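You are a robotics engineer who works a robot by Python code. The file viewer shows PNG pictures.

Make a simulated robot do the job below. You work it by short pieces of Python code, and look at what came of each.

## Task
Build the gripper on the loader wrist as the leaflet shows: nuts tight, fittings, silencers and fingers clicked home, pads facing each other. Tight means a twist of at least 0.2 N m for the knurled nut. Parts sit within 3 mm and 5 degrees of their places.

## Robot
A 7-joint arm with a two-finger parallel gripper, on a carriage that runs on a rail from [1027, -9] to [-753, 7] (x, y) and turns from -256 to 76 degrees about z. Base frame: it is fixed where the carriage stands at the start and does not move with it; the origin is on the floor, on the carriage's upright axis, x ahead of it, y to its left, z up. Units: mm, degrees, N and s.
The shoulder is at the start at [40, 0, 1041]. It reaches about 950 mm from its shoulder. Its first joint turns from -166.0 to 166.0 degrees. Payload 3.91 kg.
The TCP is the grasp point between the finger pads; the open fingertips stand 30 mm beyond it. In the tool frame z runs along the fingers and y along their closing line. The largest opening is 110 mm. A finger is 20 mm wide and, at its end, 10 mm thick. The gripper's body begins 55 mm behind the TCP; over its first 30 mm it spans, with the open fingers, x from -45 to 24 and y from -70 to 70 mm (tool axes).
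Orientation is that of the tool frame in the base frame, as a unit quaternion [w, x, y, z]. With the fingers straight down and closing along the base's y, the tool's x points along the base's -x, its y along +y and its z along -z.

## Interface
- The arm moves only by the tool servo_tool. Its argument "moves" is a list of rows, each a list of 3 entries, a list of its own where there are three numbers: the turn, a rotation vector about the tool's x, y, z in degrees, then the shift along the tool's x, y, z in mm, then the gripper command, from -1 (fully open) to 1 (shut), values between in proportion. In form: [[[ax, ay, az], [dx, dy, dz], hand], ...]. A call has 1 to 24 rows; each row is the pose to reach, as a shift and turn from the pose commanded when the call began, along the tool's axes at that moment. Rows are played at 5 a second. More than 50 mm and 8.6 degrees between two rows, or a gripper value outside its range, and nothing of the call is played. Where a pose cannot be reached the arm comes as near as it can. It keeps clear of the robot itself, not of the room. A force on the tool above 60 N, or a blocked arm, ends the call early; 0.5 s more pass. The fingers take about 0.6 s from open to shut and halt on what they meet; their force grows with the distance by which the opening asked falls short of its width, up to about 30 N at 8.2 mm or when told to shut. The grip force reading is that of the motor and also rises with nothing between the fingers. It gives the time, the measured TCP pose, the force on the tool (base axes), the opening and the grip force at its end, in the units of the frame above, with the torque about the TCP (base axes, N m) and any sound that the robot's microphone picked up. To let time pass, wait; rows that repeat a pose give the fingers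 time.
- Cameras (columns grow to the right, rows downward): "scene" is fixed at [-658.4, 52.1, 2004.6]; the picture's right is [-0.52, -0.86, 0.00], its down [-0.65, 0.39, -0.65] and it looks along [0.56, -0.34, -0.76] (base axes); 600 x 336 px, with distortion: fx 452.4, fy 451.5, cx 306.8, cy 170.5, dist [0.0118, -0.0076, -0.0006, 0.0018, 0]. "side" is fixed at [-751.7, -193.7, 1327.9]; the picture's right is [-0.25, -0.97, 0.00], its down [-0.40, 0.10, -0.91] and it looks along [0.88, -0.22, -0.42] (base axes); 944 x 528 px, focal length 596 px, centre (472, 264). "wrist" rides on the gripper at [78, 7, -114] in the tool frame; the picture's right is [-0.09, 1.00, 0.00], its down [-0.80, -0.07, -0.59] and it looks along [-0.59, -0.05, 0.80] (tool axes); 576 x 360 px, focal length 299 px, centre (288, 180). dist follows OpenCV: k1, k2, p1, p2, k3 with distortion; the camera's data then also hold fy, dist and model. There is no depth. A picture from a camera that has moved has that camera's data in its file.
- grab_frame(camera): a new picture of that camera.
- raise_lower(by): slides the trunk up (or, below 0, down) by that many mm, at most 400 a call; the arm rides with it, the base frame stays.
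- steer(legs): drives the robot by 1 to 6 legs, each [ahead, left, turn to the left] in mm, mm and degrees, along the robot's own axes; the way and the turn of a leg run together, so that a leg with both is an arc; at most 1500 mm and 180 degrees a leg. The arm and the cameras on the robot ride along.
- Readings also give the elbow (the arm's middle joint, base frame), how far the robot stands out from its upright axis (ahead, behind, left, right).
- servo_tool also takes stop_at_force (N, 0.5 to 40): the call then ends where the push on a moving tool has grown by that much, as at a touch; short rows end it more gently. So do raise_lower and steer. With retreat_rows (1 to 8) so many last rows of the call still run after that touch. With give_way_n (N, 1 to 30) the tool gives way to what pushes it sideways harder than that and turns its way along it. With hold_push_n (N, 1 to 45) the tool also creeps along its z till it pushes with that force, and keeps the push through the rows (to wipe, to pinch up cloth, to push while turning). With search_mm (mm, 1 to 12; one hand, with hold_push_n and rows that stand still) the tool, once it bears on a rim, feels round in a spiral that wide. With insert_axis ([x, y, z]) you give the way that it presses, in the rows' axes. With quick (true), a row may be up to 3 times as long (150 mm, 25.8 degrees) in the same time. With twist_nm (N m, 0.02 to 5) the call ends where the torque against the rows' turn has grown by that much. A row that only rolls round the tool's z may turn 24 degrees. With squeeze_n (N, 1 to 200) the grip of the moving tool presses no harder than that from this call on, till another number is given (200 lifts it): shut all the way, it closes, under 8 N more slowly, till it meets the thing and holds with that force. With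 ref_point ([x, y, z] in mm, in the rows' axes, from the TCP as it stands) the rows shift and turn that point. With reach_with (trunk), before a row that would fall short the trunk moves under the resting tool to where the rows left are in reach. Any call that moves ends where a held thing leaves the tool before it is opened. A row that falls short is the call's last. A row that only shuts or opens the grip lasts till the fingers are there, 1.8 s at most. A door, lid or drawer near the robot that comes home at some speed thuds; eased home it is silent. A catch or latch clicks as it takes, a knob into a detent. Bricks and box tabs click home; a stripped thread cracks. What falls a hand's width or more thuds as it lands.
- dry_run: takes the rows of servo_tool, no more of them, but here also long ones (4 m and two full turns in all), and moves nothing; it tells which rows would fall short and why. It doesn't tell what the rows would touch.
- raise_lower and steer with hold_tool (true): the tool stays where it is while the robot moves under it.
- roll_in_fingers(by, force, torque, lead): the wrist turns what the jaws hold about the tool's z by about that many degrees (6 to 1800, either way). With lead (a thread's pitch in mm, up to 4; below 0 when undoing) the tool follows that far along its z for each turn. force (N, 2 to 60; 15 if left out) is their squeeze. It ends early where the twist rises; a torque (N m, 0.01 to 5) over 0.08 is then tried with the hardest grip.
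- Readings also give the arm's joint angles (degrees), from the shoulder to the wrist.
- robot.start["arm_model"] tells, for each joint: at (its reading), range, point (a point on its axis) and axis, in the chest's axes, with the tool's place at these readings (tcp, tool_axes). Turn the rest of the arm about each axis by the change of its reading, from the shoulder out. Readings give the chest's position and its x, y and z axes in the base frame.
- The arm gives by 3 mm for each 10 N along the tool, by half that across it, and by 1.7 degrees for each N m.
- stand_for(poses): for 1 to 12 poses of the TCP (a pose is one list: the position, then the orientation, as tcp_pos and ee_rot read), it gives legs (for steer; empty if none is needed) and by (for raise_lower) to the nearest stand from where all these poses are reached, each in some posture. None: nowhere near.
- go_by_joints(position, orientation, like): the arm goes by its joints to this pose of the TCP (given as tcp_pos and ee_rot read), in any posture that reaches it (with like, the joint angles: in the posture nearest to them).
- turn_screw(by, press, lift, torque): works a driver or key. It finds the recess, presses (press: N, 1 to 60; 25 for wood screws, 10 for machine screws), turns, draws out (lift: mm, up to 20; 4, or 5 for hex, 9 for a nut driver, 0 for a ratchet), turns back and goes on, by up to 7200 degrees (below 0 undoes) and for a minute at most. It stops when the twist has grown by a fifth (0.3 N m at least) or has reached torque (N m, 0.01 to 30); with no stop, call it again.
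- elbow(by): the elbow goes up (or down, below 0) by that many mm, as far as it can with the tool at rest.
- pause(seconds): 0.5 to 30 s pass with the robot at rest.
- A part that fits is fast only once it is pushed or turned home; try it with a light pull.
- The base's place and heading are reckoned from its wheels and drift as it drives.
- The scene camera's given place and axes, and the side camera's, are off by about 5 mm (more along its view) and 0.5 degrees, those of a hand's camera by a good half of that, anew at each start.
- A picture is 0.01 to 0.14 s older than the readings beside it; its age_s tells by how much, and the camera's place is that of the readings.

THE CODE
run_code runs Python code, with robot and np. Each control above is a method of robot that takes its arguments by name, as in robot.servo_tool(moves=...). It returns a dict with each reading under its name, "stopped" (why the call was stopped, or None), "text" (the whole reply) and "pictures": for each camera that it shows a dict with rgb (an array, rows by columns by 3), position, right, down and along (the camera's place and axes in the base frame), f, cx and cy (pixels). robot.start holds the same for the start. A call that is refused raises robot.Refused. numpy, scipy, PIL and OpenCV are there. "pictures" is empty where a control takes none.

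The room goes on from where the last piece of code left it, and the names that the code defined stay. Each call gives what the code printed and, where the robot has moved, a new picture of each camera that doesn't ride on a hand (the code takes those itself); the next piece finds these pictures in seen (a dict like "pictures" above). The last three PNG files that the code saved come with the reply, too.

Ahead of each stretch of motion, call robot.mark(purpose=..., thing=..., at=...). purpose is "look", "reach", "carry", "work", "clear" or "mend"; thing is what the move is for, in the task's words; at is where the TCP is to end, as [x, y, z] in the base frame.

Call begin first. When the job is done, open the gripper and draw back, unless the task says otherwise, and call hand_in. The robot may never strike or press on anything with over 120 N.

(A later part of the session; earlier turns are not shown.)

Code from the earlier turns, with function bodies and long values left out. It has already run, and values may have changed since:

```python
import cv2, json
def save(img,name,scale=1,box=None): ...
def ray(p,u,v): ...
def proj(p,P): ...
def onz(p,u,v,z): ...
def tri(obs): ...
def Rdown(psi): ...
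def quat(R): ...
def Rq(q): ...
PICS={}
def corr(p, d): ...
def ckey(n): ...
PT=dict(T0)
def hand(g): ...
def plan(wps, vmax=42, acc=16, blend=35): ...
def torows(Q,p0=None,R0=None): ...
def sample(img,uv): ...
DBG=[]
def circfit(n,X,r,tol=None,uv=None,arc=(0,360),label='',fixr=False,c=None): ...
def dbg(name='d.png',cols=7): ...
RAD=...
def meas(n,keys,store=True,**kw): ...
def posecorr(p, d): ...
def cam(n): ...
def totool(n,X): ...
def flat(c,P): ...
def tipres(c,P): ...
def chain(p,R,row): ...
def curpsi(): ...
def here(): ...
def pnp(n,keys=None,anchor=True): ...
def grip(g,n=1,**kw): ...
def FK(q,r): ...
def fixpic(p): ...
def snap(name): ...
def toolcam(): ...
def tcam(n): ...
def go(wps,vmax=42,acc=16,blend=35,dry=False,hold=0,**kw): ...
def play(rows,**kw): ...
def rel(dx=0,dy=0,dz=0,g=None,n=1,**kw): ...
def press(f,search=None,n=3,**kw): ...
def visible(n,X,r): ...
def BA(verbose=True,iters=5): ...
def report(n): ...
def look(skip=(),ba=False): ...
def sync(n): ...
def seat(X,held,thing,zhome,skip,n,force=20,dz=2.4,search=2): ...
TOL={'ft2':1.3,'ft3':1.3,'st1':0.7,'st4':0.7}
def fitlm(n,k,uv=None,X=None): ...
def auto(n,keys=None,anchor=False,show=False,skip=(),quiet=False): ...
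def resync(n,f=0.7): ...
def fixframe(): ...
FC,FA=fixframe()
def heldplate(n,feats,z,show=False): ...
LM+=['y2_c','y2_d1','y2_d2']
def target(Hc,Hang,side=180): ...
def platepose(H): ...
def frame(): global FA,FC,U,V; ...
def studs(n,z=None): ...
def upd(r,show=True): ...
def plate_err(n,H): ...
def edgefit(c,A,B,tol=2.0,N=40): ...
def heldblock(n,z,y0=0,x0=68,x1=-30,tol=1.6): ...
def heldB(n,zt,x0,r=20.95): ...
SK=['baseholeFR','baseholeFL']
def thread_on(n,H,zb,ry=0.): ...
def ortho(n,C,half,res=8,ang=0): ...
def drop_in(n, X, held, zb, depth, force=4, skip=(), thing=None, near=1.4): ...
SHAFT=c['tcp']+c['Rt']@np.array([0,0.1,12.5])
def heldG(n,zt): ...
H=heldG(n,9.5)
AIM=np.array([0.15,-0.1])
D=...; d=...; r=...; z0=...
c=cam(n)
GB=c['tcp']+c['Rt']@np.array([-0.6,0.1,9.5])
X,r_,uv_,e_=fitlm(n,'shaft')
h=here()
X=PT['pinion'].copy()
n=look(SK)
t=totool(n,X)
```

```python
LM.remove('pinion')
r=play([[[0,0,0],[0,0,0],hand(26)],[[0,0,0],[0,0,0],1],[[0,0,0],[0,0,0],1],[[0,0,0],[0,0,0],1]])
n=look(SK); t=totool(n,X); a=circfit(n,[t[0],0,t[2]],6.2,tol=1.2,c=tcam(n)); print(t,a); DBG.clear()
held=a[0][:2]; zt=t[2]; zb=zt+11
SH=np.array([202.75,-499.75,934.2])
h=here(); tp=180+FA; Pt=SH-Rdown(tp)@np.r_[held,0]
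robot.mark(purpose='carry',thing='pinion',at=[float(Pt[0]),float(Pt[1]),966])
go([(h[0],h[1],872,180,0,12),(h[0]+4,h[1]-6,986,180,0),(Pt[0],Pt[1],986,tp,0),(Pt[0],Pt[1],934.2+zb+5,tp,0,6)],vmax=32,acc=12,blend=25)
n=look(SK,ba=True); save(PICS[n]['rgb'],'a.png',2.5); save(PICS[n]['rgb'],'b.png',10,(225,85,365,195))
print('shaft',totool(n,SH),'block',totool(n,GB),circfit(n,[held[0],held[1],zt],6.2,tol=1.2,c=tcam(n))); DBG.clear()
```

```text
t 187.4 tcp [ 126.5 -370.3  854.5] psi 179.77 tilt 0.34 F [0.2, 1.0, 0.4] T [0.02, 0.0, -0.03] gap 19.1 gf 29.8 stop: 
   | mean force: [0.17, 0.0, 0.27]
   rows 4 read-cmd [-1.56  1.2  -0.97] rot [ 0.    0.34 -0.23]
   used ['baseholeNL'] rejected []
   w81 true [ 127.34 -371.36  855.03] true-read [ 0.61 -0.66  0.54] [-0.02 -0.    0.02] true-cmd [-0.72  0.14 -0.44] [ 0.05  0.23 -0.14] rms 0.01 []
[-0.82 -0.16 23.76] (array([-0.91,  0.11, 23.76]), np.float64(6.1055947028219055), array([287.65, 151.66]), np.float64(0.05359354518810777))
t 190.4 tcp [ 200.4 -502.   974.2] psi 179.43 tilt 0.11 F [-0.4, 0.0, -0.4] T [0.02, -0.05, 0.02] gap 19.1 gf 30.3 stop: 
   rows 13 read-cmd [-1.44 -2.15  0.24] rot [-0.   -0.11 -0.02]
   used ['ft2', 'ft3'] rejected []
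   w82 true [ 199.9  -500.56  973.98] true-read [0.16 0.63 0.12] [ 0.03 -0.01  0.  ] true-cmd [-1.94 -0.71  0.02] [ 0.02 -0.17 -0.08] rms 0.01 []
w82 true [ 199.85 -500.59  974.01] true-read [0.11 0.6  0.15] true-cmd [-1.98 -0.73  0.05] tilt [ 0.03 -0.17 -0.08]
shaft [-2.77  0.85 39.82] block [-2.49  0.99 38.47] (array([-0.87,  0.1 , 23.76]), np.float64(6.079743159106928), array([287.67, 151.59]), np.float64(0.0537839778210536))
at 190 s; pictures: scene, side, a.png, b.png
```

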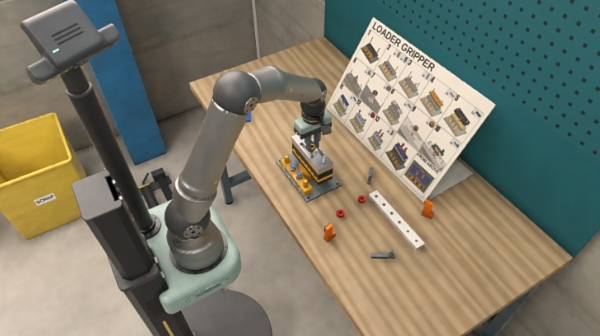

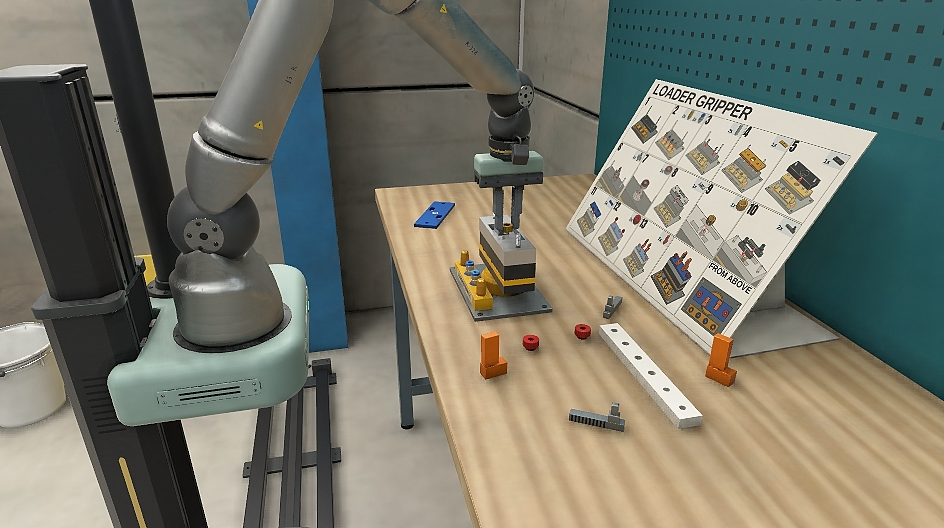

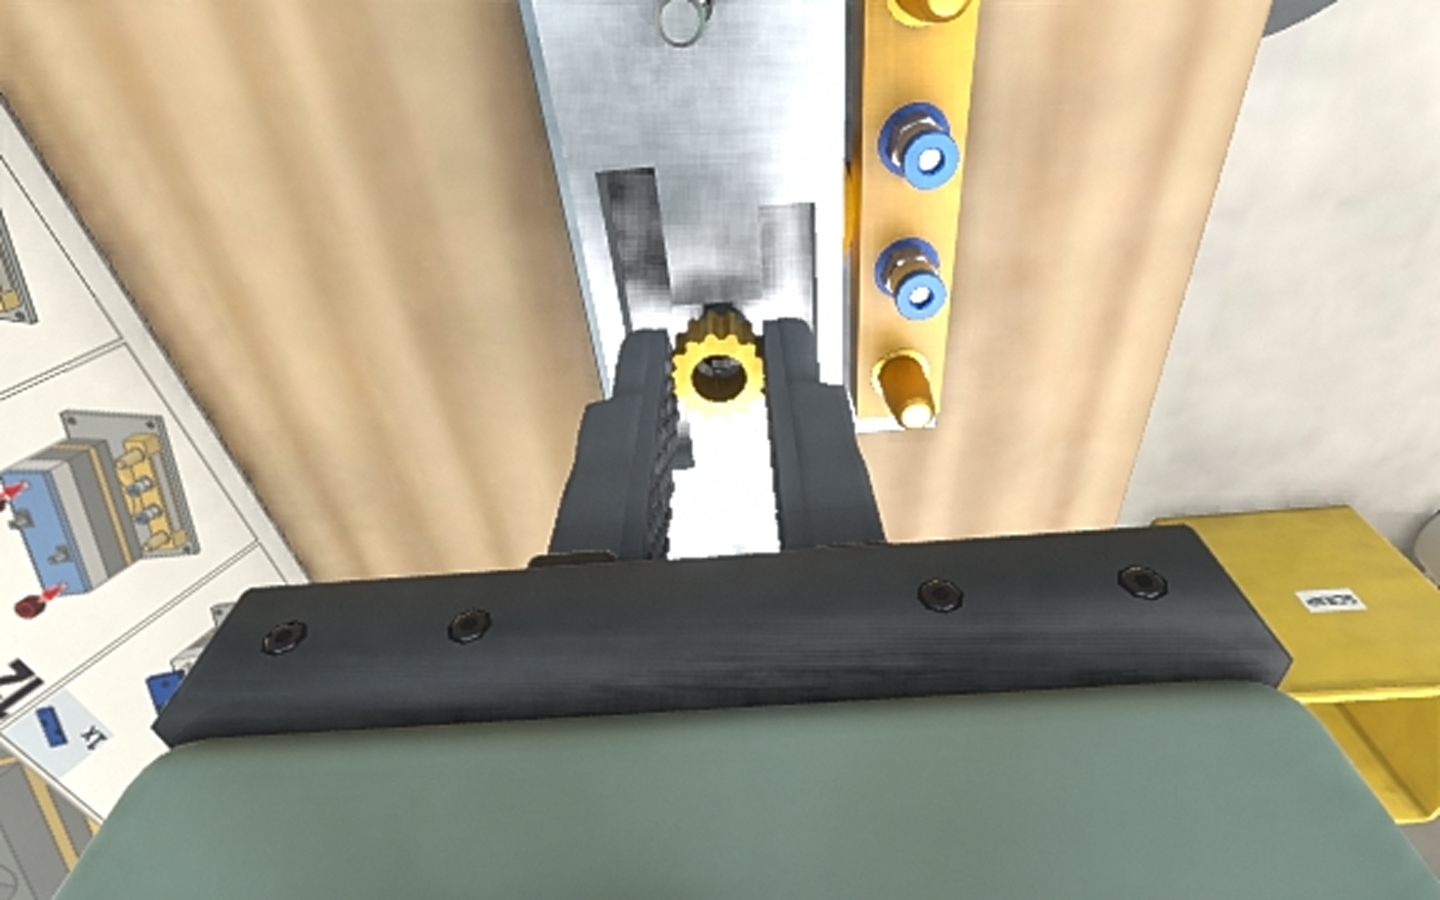

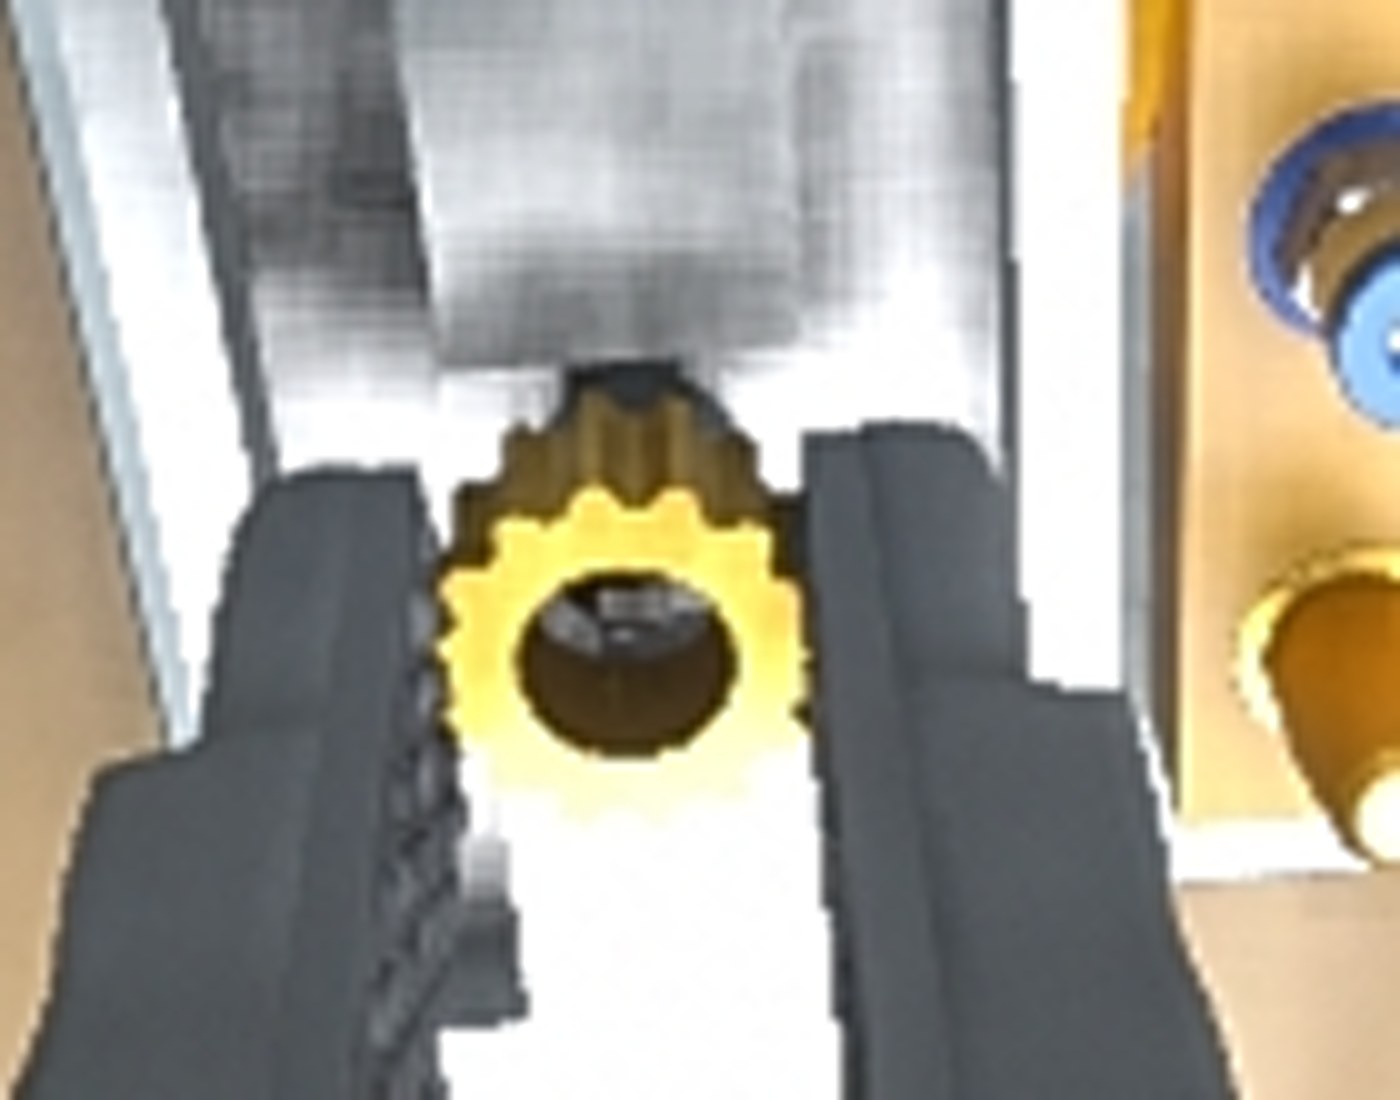

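```python
import os,glob
print(sorted(glob.glob('*.png'))[:200])
print(list(PICS.keys()))
print(PICS['w82'].keys())
save(PICS['w82']['rgb'],'cur.png',2.5)
print(os.getcwd())
```

```text
['a.png', 'b.png', 'c.png', 'd.png']
['ov0', 'S0', 'C0', 'w1', 'w2', 'w3', 'w4', 'w5', 'w6', 'w7', 'w8', 'w9', 'w10', 'w11', 'w12', 'w13', 'w14', 'w15', 'w16', 'w17', 'w18', 'w19', 'w20', 'w21', 'w22', 'w23', 'w24', 'w25', 'w26', 'w27', 'w28', 'w29', 'w30', 'w31', 'w32', 'w33', 'w34', 'w35', 'w36', 'w37', 'w38', 'w39', 'w40', 'w41', 'S2', 'C2', 'w42', 'w43', 'w44', 'w45', 'w46', 'w47', 'w48', 'w49', 'w50', 'w51', 'w52', 'w53', 'w54', 'w55', 'w56', 'w57', 'w58', 'w59', 'w60', 'w61', 'w62', 'w63', 'w64', 'w65', 'w66', 'w67', 'w68', 'w69', 'w70', 'w71', 'w72', 'w73', 'w74', 'w75', 'w76', 'w77', 'w78', 'w79', 'w80', 'w81', 'w82']
dict_keys(['position', 'right', 'down', 'along', 'f', 'cx', 'cy', 'age_s', 'rgb', 'tcp', 'Rt', 'gap', 'cmd', 'cmdR', 'q', 'rawpos', 'read', 'rawA', 'readR', 'pictcp'])
/workdir/runs/start0
at 190 s; pictures: cur.png
```

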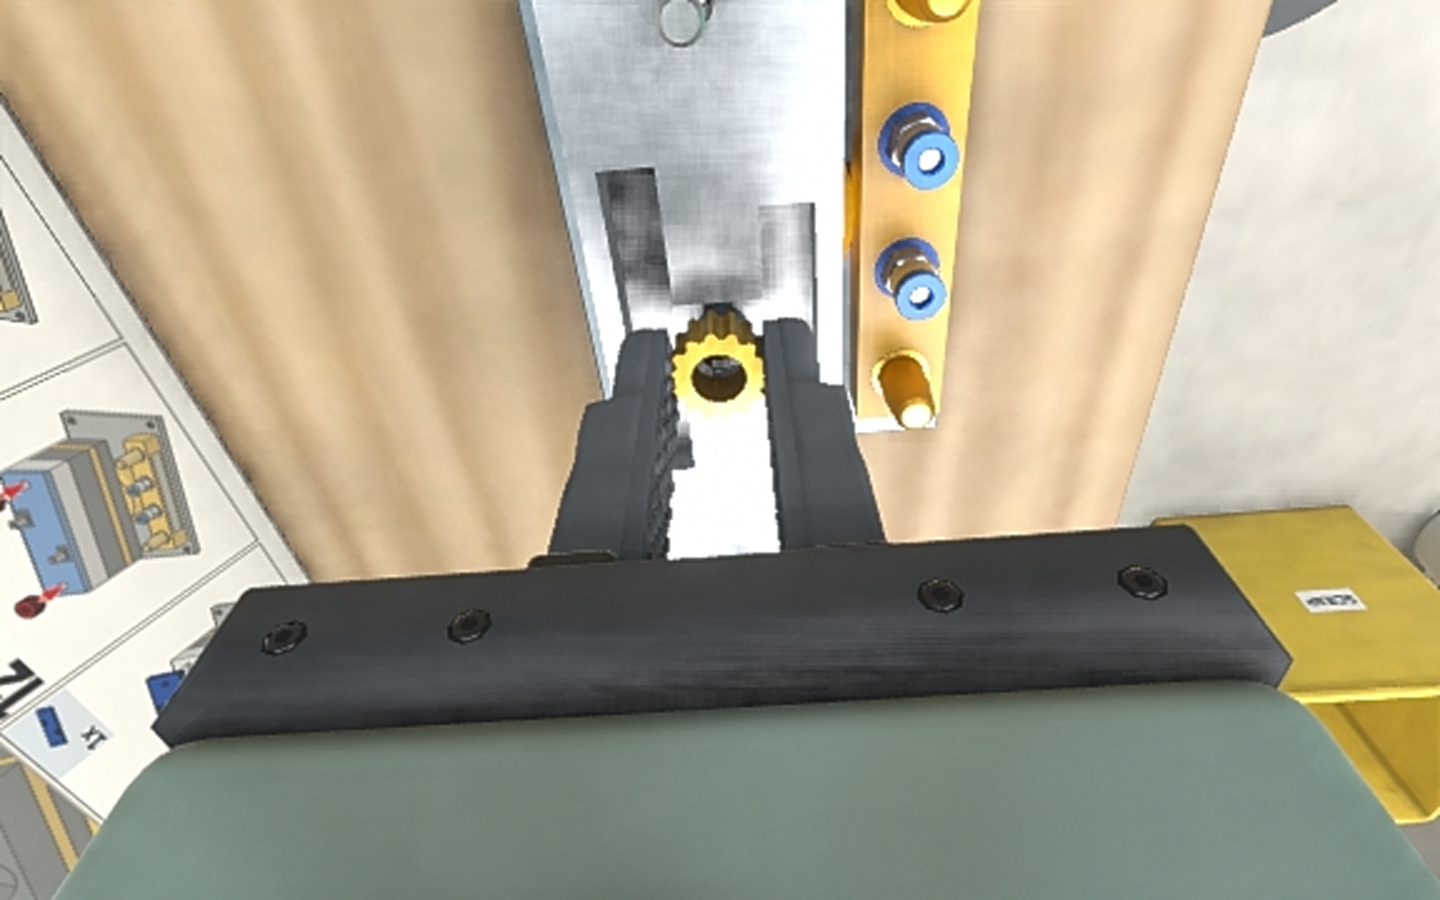

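```python
for k in ['ov0','S0','C0','S2','C2']: print(k,PICS[k]['rgb'].shape, PICS[k]['position'], PICS[k]['along'])
for k in PICS:
    if k.startswith('w'):
        c=cam(k); print(k,c['tcp'].round(0), round(np.degrees(np.arctan2(c['Rt'][1,0],c['Rt'][0,0]))), PICS[k]['gap'], end=' | ')
save(PICS['ov0']['rgb'],'a.png',2.5)
save(PICS['S2']['rgb'],'b.png',1.6)
```

```text
ov0 (360, 576, 3) [  82.92 -388.15 1266.74] [-0.06 -0.59 -0.8 ]
S0 (528, 944, 3) [-751.7 -193.7 1327.9] [ 0.88 -0.22 -0.42]
C0 (336, 600, 3) [-658.4   52.1 2004.6] [ 0.56 -0.34 -0.76]
S2 (528, 944, 3) [-751.7 -193.7 1327.9] [ 0.88 -0.22 -0.42]
C2 (336, 600, 3) [-658.4   52.1 2004.6] [ 0.56 -0.34 -0.76]
w1 [ 109. -446. 1003.] 90 40.0 | w2 [ 111. -444.  907.] 90 27.9 | w3 [ 109. -443.  880.] 90 27.0 | w4 [ 108. -443.  880.] 90 14.4 | w5 [ 181. -441.  906.] 90 14.4 | w6 [ 182. -438.  902.] 90 14.4 | w7 [ 182. -439.  891.] 90 14.1 | w8 [-108. -409.  891.] 90 28.3 | w9 [-108. -406.  871.] 90 28.3 | w10 [ 222. -440.  903.] 90 14.9 | w11 [ 222. -440.  903.] 90 14.9 | w12 [ 224. -439.  900.] 90 14.9 | w13 [ 224. -439.  890.] 90 14.9 | w14 [-216. -573.  895.] 90 29.7 | w15 [-216. -575.  863.] 90 29.7 | w16 [ 141. -440.  895.] 90 15.4 | w17 [ 140. -441.  892.] 90 15.4 | w18 [ 140. -440.  892.] 90 15.4 | w19 [ 140. -441.  883.] 90 15.4 | w20 [-298. -482.  895.] 90 29.9 | w21 [-299. -482.  865.] 90 29.9 | w22 [ 268. -440.  897.] 90 15.8 | w23 [ 265. -441.  895.] 90 15.8 | w24 [ 266. -441.  894.] 90 15.8 | w25 [ 266. -442.  885.] 90 15.8 | w26 [  75. -388.  889.] 50 23.8 | w27 [  77. -386.  868.] 50 23.8 | w28 [  77. -386.  868.] 50 8.8 | w29 [ 161. -500.  922.] 0 8.8 | w30 [ 158. -500.  919.] 0 8.8 | w31 [ 158. -500.  907.] -1 8.7 | w32 [ -93. -678.  891.] 91 23.4 | w33 [ -91. -677.  868.] 90 23.4 | w34 [ -91. -677.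  867.] 90 8.6 | w35 [ 246. -501.  919.] -180 8.6 | w36 [ 247. -499.  920.] -180 8.6 | w37 [ 248. -501.  918.] -180 8.6 | w38 [ 248. -501.  907.] -180 8.6 | w39 [ 413. -391.  878.] -175 72.3 | w40 [ 412. -391.  852.] -175 72.3 | w41 [ 391. -403.  975.] -176 0.0 | w42 [ 395. -398.  868.] -176 71.8 | w43 [ 397. -398.  850.] -176 71.8 | w44 [ 397. -398.  850.] -175 55.6 | w45 [ 396. -399.  865.] -175 55.7 | w46 [ 203. -501.  993.] 179 55.7 | w47 [ 203. -500.  989.] 179 55.7 | w48 [ 203. -499.  983.] 179 55.7 | w49 [ 204. -499.  922.] 179 55.7 | w50 [ 203. -500.  902.] 179 55.7 | w51 [ 432. -503.  892.] 179 71.4 | w52 [ 433. -501.  856.] 179 71.4 | w53 [ 433. -501.  856.] 178 55.6 | w54 [ 201. -499. 1000.] 179 55.6 | w55 [ 202. -500.  997.] 179 55.6 | w56 [ 203. -500.  991.] 179 55.6 | w57 [ 203. -500.  927.] 179 55.6 | w58 [ 202. -500.  918.] 179 55.6 | w59 [ 155. -584.  908.] -162 26.1 | w60 [ 154. -582.  878.] -162 26.1 | w61 [ 154. -582.  878.] -162 10.7 | w62 [ 202. -499.  973.] 180 10.7 | w63 [ 202. -501.  969.] 180 10.7 | w64 [ 203. -500.  947.] 180 10.7 | w65 [ 284. -366.  871.] 180 42.0 | w66 [ 283. -365.  851.] -180 42.0 | w67 [ 283. -365.  850.] -180 26.4 | w68 [ 203. -501.  969.] 180 26.4 | w69 [ 204. -501.  965.] 180 26.4 | w70 [ 203. -500.  941.] 180 26.3 | w71 [ 317. -624.  890.] -166 71.9 | w72 [ 315. -626.  855.] -166 71.9 | w73 [ 315. -626.  856.] -166 56.1 | w74 [ 200. -500.  999.] 179 56.1 | w75 [ 202. -500.  996.] 179 56.1 | w76 [ 202. -499.  990.] 179 56.1 | w77 [ 203. -501.  962.] 179 56.1 | w78 [ 202. -500.  945.] 179 56.1 | w79 [ 128. -371.  872.] 180 36.4 | w80 [ 127. -371.  855.] 180 36.4 | w81 [ 127. -371.  855.] 180 19.1 | w82 [ 200. -501.  974.] 179 19.1 |
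at 190 s; pictures: a.png, b.png
```

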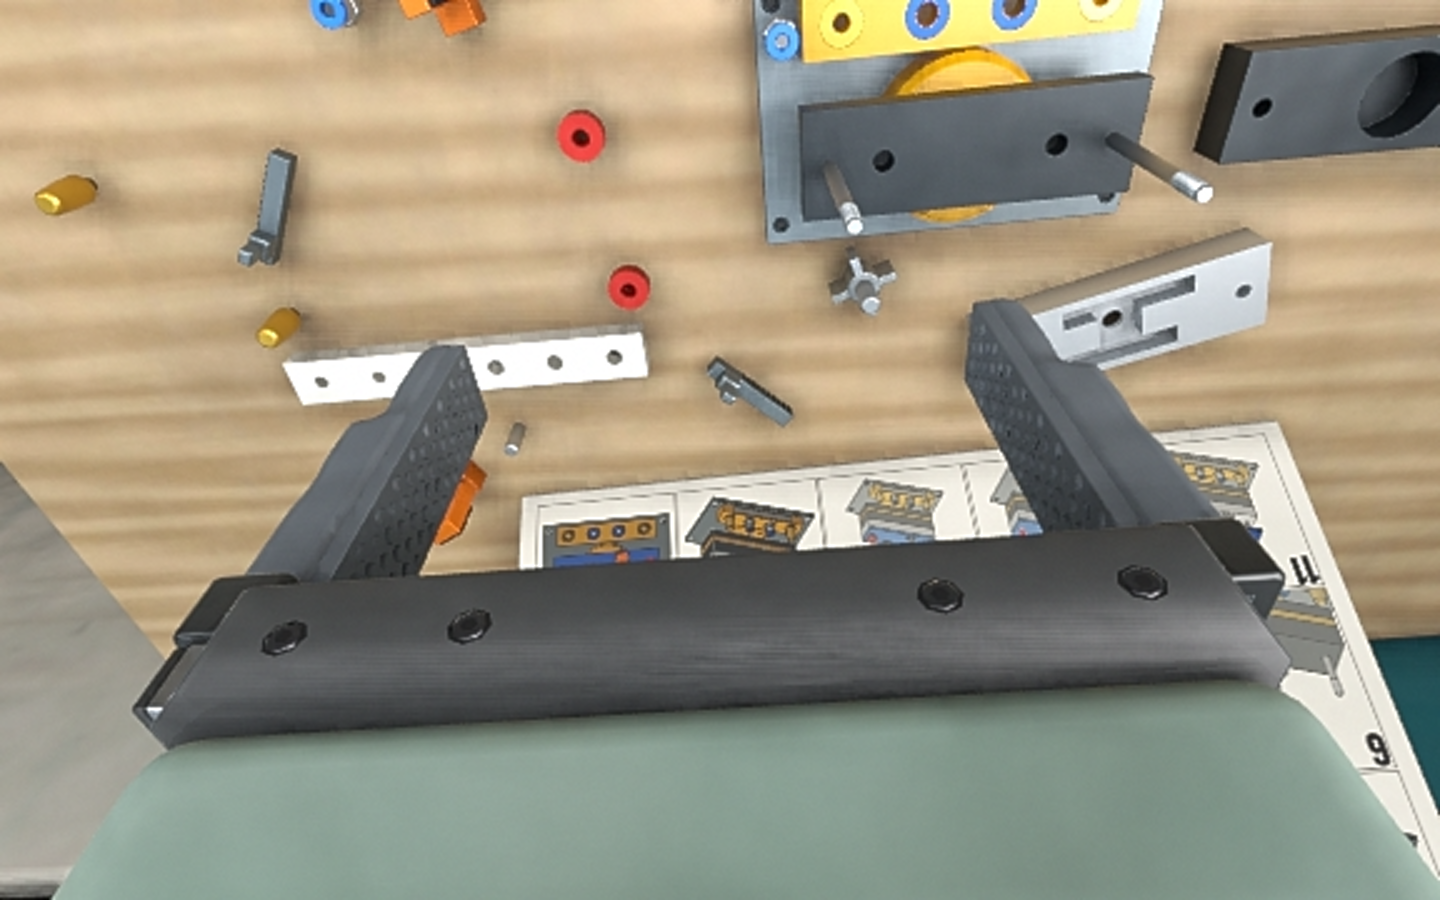

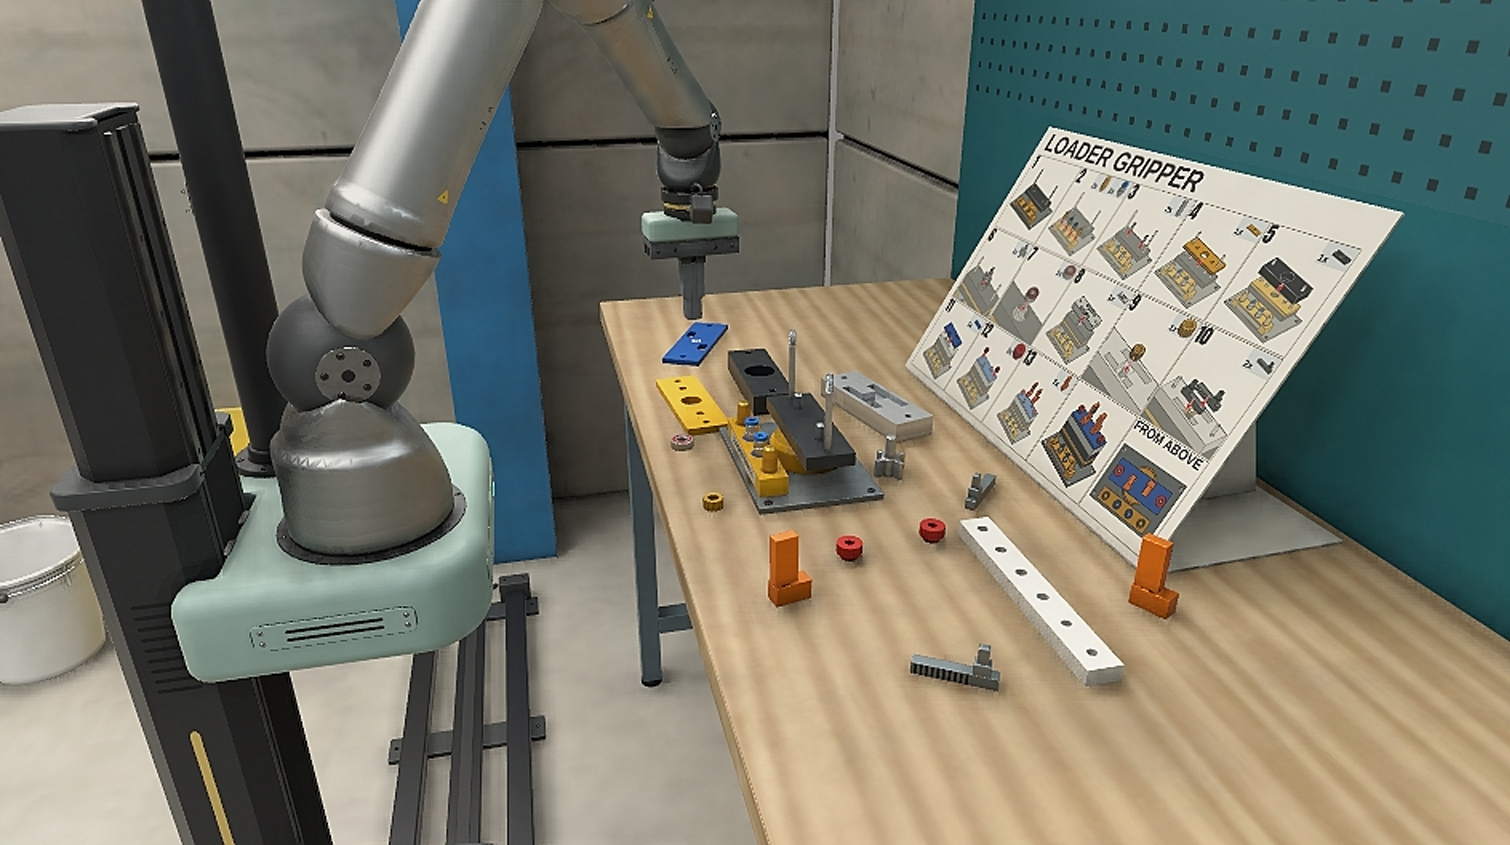

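```python
robot.mark(purpose='carry',thing='pinion',at=[202.0,-499.7,958.7])
r,n,dep=drop_in(n,SH,held,zb,10.3,skip=SK)
print(cam(n)['tcp'])
save(PICS[n]['rgb'],'a.png',5,(200,70,380,220))
```

```text
t 191.0 tcp [ 202.  -499.8  969.3] psi 179.43 tilt 0.11 F [-0.4, -0.2, -1.0] T [0.02, 0.0, -0.01] gap 19.1 gf 30.4 stop: 
   rows 2 read-cmd [-1.29 -0.51 -0.99] rot [-0.   -0.11 -0.02]
   used ['ft2', 'ft3'] rejected []
   w83 true [ 202.15 -500.15  969.63] true-read [-0.   -0.11  0.01] [-0. -0.  0.] true-cmd [-1.14 -0.86 -0.67] [-0.   -0.18 -0.09] rms 0.00 []
   residual [0.43 0.3 ] gap 0.6737435621579948
t 193.3 tcp [ 202.1 -499.4  957.7] psi 179.43 tilt 0.11 F [0.3, -0.4, -1.0] T [0.0, 0.03, -0.04] gap 19.1 gf 30.2 stop: stopped in row 9: the force on the tool changed by as much as was asked; th
   rows 10 read-cmd [-0.96 -0.28  0.  ] rot [-0.   -0.11 -0.02]
   used ['ft2', 'ft3'] rejected []
   w84 true [ 202.35 -499.86  958.91] true-read [0.06 0.13 0.59] [ 0.02 -0.02 -0.01] true-cmd [-0.7  -0.74  1.21] [ 0.05 -0.13 -0.08] rms 0.05 []
   off [ 0.57 -0.01] depth 10.040804604498945
[ 202.35 -499.86  958.91]
at 193 s; pictures: scene, side, a.png
```

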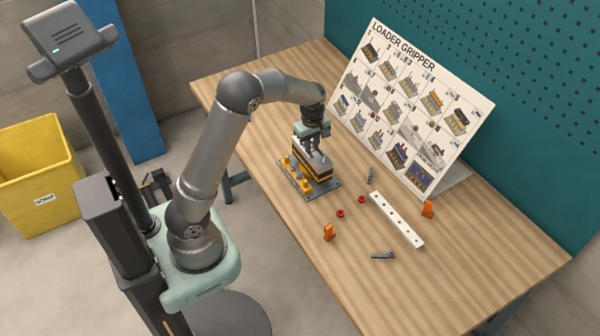

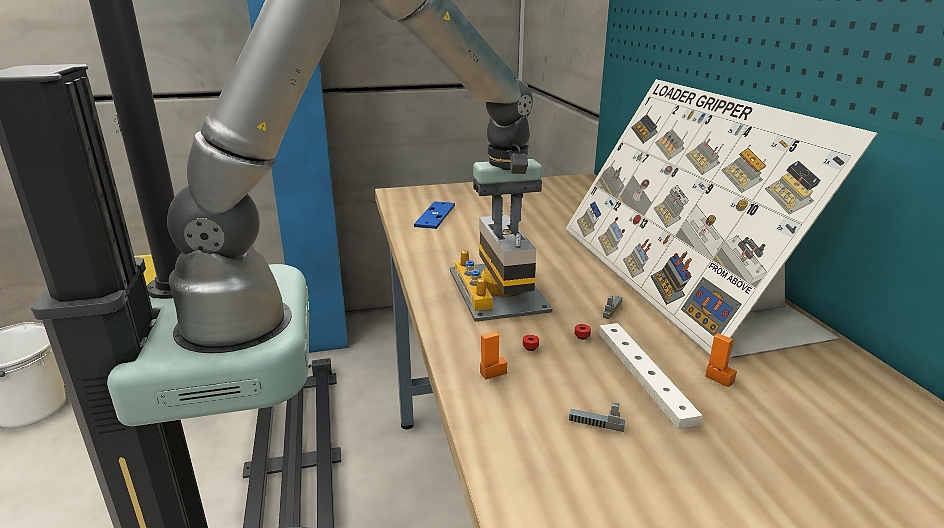

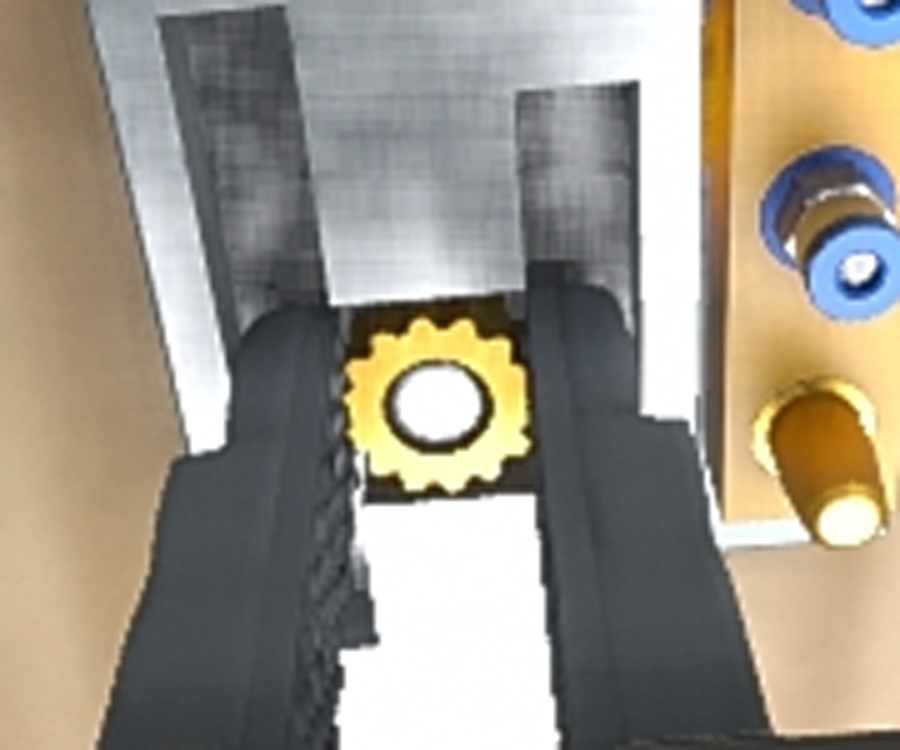

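```python
resync(n,0.6)
ims=[]
for k in ['w20','w21','w14','w15','w1','w8','w9','ov0']:
    c=cam(k); uv=proj(c,np.array([[-197,-500,831.]]))[0]; print(k,uv)
for k in ['w29','w30','w31','w32','w33','w59','w60','w62','w68','w79','w82','w84','ov0']:
    c=cam(k); uv=proj(c,np.array([[75,-660,831.]]))[0]; print(k,uv)
def crop(k,X,h=70,s=4):
    c=cam(k); uv=proj(c,np.array([X],float))[0]; M=np.array([[s,0,-(uv[0]-h)*s],[0,s,-(uv[1]-h)*s]],float)
    im=cv2.warpAffine(c['rgb'],M,(2*h*s,2*h*s),flags=cv2.INTER_CUBIC); cv2.putText(im,k,(5,20),0,0.7,(255,0,0),2); return im
X=[-197,-500,835.]
save(np.vstack([np.hstack([crop(k,X) for k in ks]) for ks in (['w20','w21','w14'],['w15','w1','ov0'])]),'a.png')
X=[75,-660,835.]
save(np.vstack([np.hstack([crop(k,X) for k in ks]) for ks in (['w29','w32','w59'],['w60','w79','ov0'])]),'b.png')
```

```text
w20 [437.6  131.39]
w21 [460.12 155.13]
w14 [311.14 -16.97]
w15 [315.84 -18.15]
w1 [ 16.06 145.59]
w8 [192.22 230.69]
w9 [186.45 251.09]
ov0 [105.03  82.72]
w29 [478.52 181.02]
w30 [481.49 180.83]
w31 [491.4  187.02]
w32 [573.12  72.09]
w33 [601.52  86.76]
w59 [176.49 -66.93]
w60 [150.9  -71.41]
w62 [ 18.71 -91.42]
w68 [ 18.48 -94.1 ]
w79 [-253.04   91.61]
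w82 [ 24.47 -86.13]
w84 [  3.34 -94.22]
ov0 [298.15 158.26]
at 193 s; pictures: a.png, b.png
```

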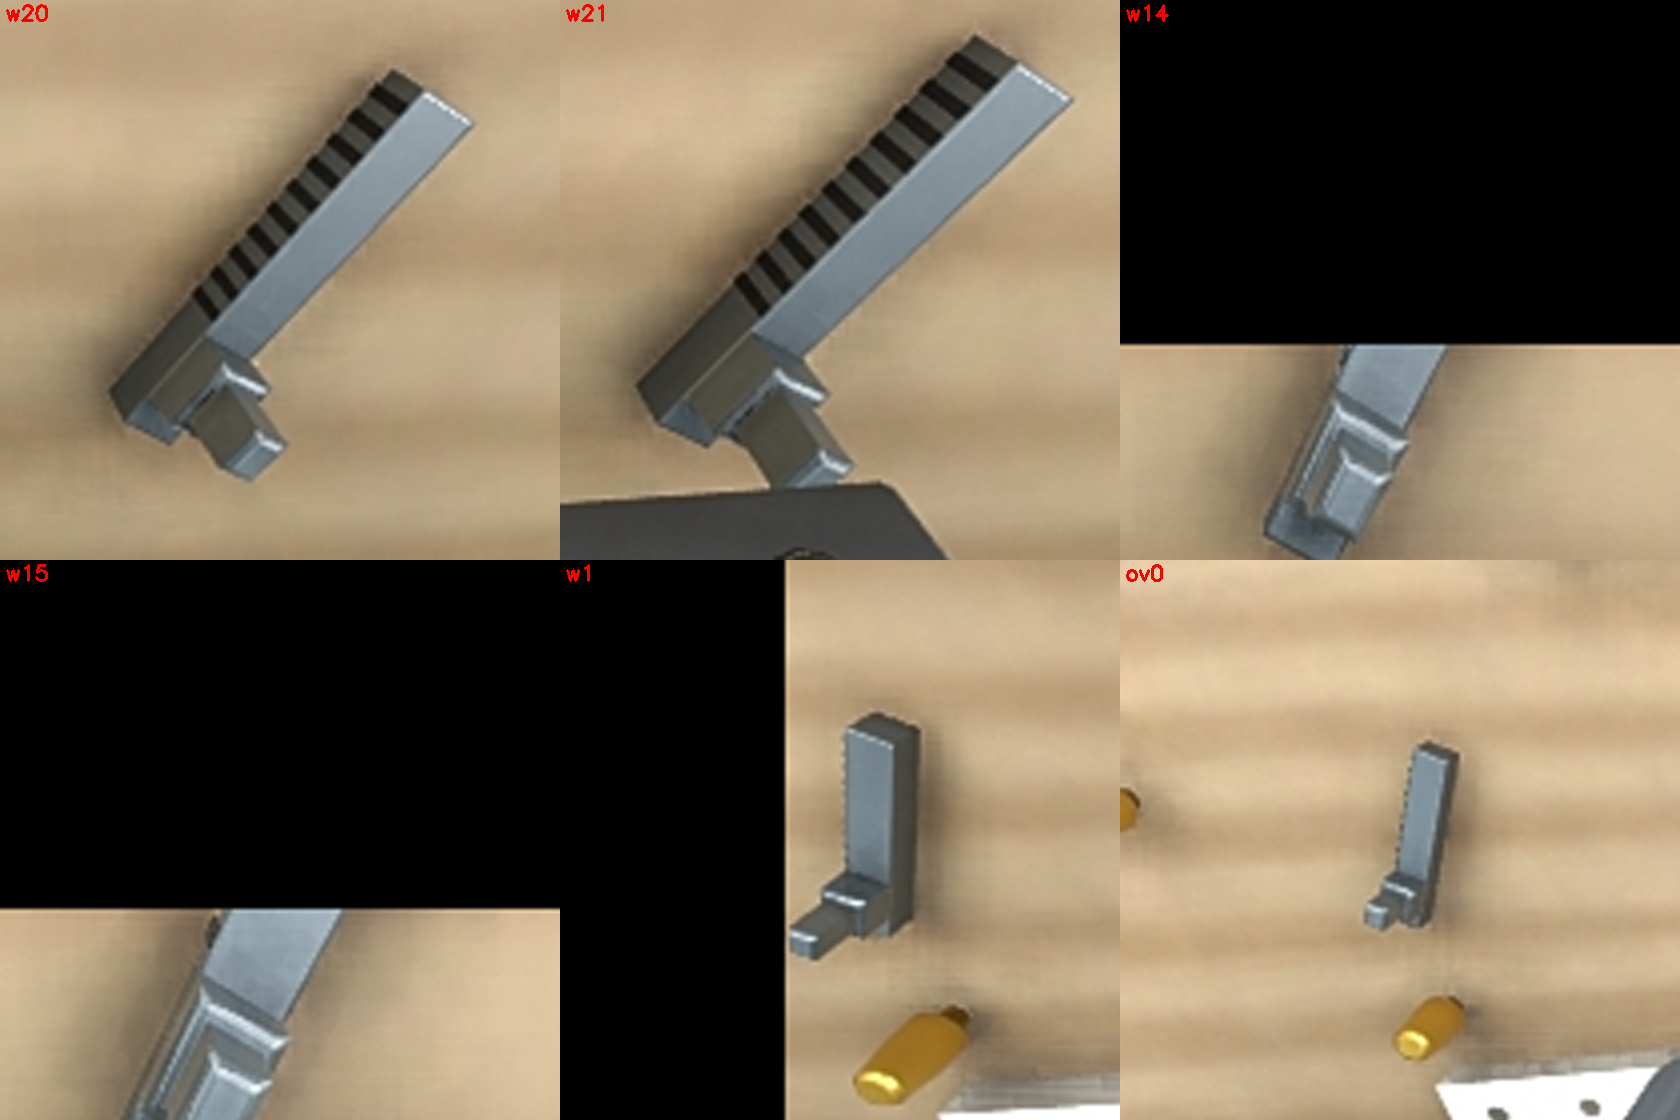

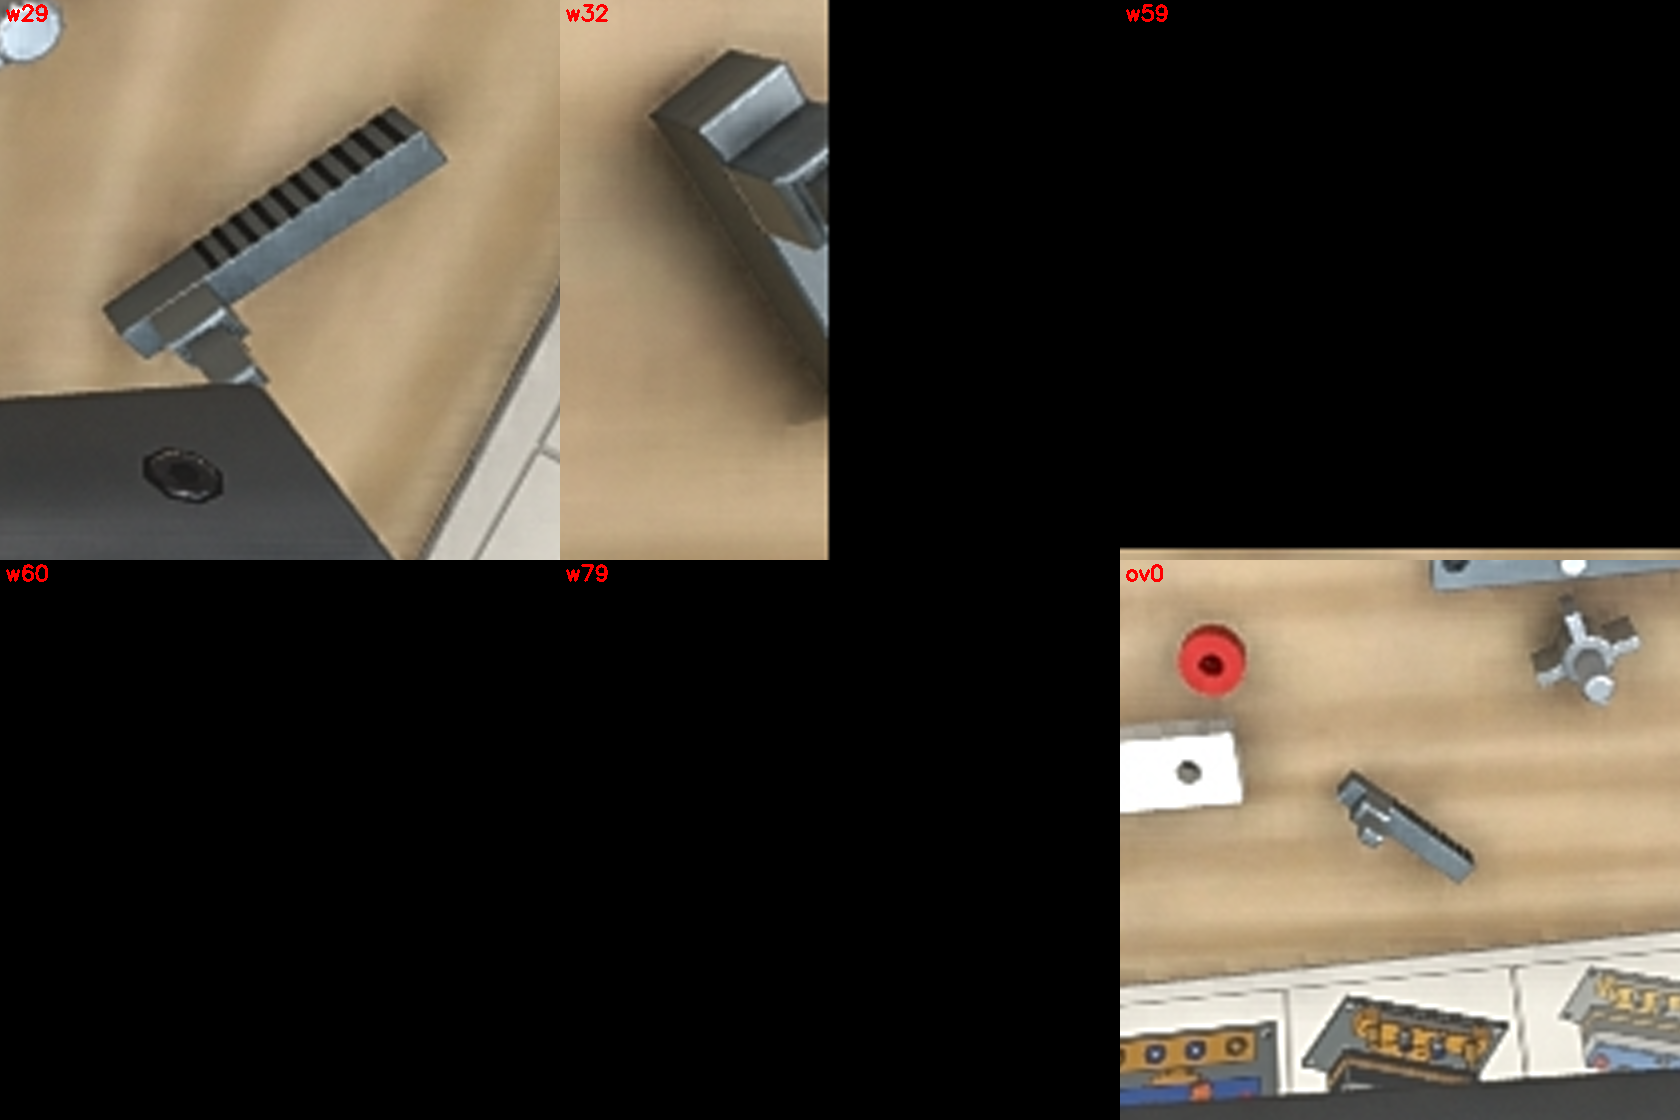

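```python
from scipy.optimize import least_squares
def uncrop(k,X,xy,h=70,s=4,off=(0,0)):
    uv=proj(cam(k),np.array([X],float))[0]; return uv-h+(np.array(xy,float)-off)/s
X1=[-197,-500,835.]; X2=[75,-660,835.]
# rack frame: origin at neck centre, on the table; x toward the peg end; teeth on -y
def rackpts(d):
    a,b,W,H,nl,nh,pl,pw,ph=d; P={}
    for sy,ny in((-1,'t'),(1,'o')):
        for x,nx in((-a,'L'),(b,'P')):
            P['b'+nx+ny]=(x,sy*W/2,0); P['t'+nx+ny]=(x,sy*W/2,H)
        for sx,nx in((-1,'L'),(1,'P')):
            P['nb'+nx+ny]=(sx*nl/2,sy*W/2,H); P['nt'+nx+ny]=(sx*nl/2,sy*W/2,nh); P['pt'+nx+ny]=(sx*pl/2,sy*pw/2,ph); P['pb'+nx+ny]=(sx*pl/2,sy*pw/2,nh)
    return {k:np.array(v,float) for k,v in P.items()}
def Rz(a): a=np.radians(a); return np.array([[np.cos(a),-np.sin(a),0],[np.sin(a),np.cos(a),0],[0,0,1]])
O1=[('w20',(0,0),dict(tLt=(424,91),tLo=(474,123),bLt=(391,69),bPt=(110,393),tPt=(128,422),tPo=(170,444),nbLt=(208,337),nbLo=(252,360),nbPt=(153,400),ntLo=(272,390),ntLt=(226,366),ntPt=(171,429),ptLt=(254,428),ptLo=(288,443),ptPo=(250,480),ptPt=(220,463))),
('w21',(560,0),dict(tLt=(1017,63),tLo=(1074,98),bLt=(976,35),bPt=(636,388),tPt=(660,424),tPo=(707,447),nbLt=(753,332),nbLo=(803,357),ntLo=(830,393),ntLt=(777,367),ptLo=(854,466))),
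('w1',(560,560),dict(tLt=(847,729),tLo=(892,745),bLo=(920,729),bLt=(876,712),bPo=(912,917),tPo=(889,936),ptLt=(790,931),ptPo=(815,960),ptPt=(791,952),ptLo=(819,939),ntLt=(824,894),ntLo=(865,904))),
('ov0',(1120,560),dict(tLt=(1416,750),tLo=(1446,760),bLo=(1459,753),bLt=(1429,742),ptPo=(1383,929),ptPt=(1365,923))),
]
O2=[('w29',(0,0),dict(tLt=(424,132),tLo=(447,159),bLt=(393,107),bPt=(103,310),tPt=(123,336),tPo=(147,359),nbLt=(208,279),nbLo=(231,302),ntLo=(250,329),ntLt=(227,305))),
('w32',(560,0),dict(bPo=(649,116),bPt=(731,49),tPo=(699,129),tPt=(784,62),nbPo=(725,162),nbPt=(806,100))),
('ov0',(1120,560),dict(bPt=(1353,770),tLo=(1461,884),tLt=(1476,866),tPo=(1337,795)))]
def res(p):
    P=rackpts(p[:9]); e=[]
    for O,X,q in((O1,X1,p[9:12]),(O2,X2,p[12:15])):
        for k,off,D in O:
            c=cam(k)
            for nm,xy in D.items(): e.append(proj(c,(Rz(q[2])@P[nm]+[q[0],q[1],820.1])[None])[0]-uncrop(k,X,xy,off=off))
    return np.concatenate(e)
s=least_squares(res,[55,15,11,11,14,21,10,7,37,-203,-520,-109,53,-641,141],loss='soft_l1',f_scale=0.5)
print(s.x.round(2)); print(np.abs(s.fun).reshape(-1,2).max(1).round(1))
RD=s.x[:9].copy(); RK1=s.x[9:12].copy(); RK2=s.x[12:15].copy()
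```

```text
[  56.06   13.91   10.37   10.6    14.76   20.1     8.36    6.73   34.89 -204.96 -520.66 -122.51   64.07 -645.19  135.16]
[0.9 1.3 0.9 0.8 0.3 0.5 1.3 1.2 1.4 1.6 1.5 1.3 0.7 0.  0.3 0.3 1.  1.1 0.9 0.1 0.9 0.7 0.2 0.4 0.4 0.5 0.8 0.1 0.2 0.3 0.1 0.6 0.9 0.4 1.2 0.1 0.
 1.4 0.3 0.5 0.4 0.3 0.5 0.9 0.5 0.1 0.3 0.3 0.5 0.6 0.2 0.8 0.4 0.4 0.4 1.1 0.8 1.3 0.7 0.2 0.3 0.2 0.1 0.6 0.8]
at 193 s; pictures: none, as the robot has not moved
```

```python
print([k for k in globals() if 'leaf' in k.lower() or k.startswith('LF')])
# leaflet plane
L0=np.array([450,-728,820.]); ex=np.array([-1,0,0.]); ey=np.array([0,-187,332.]); ey/=np.linalg.norm(ey)
def leaf(k,u0,u1,v0,v1,res=4,L0=L0,ex=ex,ey=ey):
    c=cam(k); us=np.arange(u0,u1,1/res); vs=np.arange(v1,v0,-1/res); gu,gv=np.meshgrid(us,vs)
    P=L0+gu[...,None]*ex+gv[...,None]*ey
    uv=proj(c,P.reshape(-1,3)).reshape(*gu.shape,2).astype(np.float32)
    im=cv2.remap(c['rgb'],uv[...,0],uv[...,1],cv2.INTER_CUBIC,borderMode=cv2.BORDER_CONSTANT); cv2.putText(im,k,(5,20),0,0.7,(255,0,0),2); return im
for k in PICS:
    c=cam(k); X=(L0+505*ex+55*ey); uv=proj(c,X[None])[0]; 
    dd=np.linalg.norm(X-c['position']) if 'position' in c else 0
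    if 0<uv[0]<576 and 0<uv[1]<360: print(k,uv.round(0),round(dd),end=' | ')
ks=['S0','S2','ov0','w29','w30','w31']
ims=[leaf(k,430,570,-10,130,4) for k in ks]
save(np.vstack([np.hstack(ims[:3]),np.hstack(ims[3:])]),'a.png')
```

```text
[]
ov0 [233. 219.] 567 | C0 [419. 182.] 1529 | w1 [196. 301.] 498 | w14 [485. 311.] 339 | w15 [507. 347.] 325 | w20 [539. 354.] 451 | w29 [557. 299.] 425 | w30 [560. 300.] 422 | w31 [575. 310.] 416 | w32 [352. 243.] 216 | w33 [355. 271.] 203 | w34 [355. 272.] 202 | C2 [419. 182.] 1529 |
at 193 s; pictures: a.png
```

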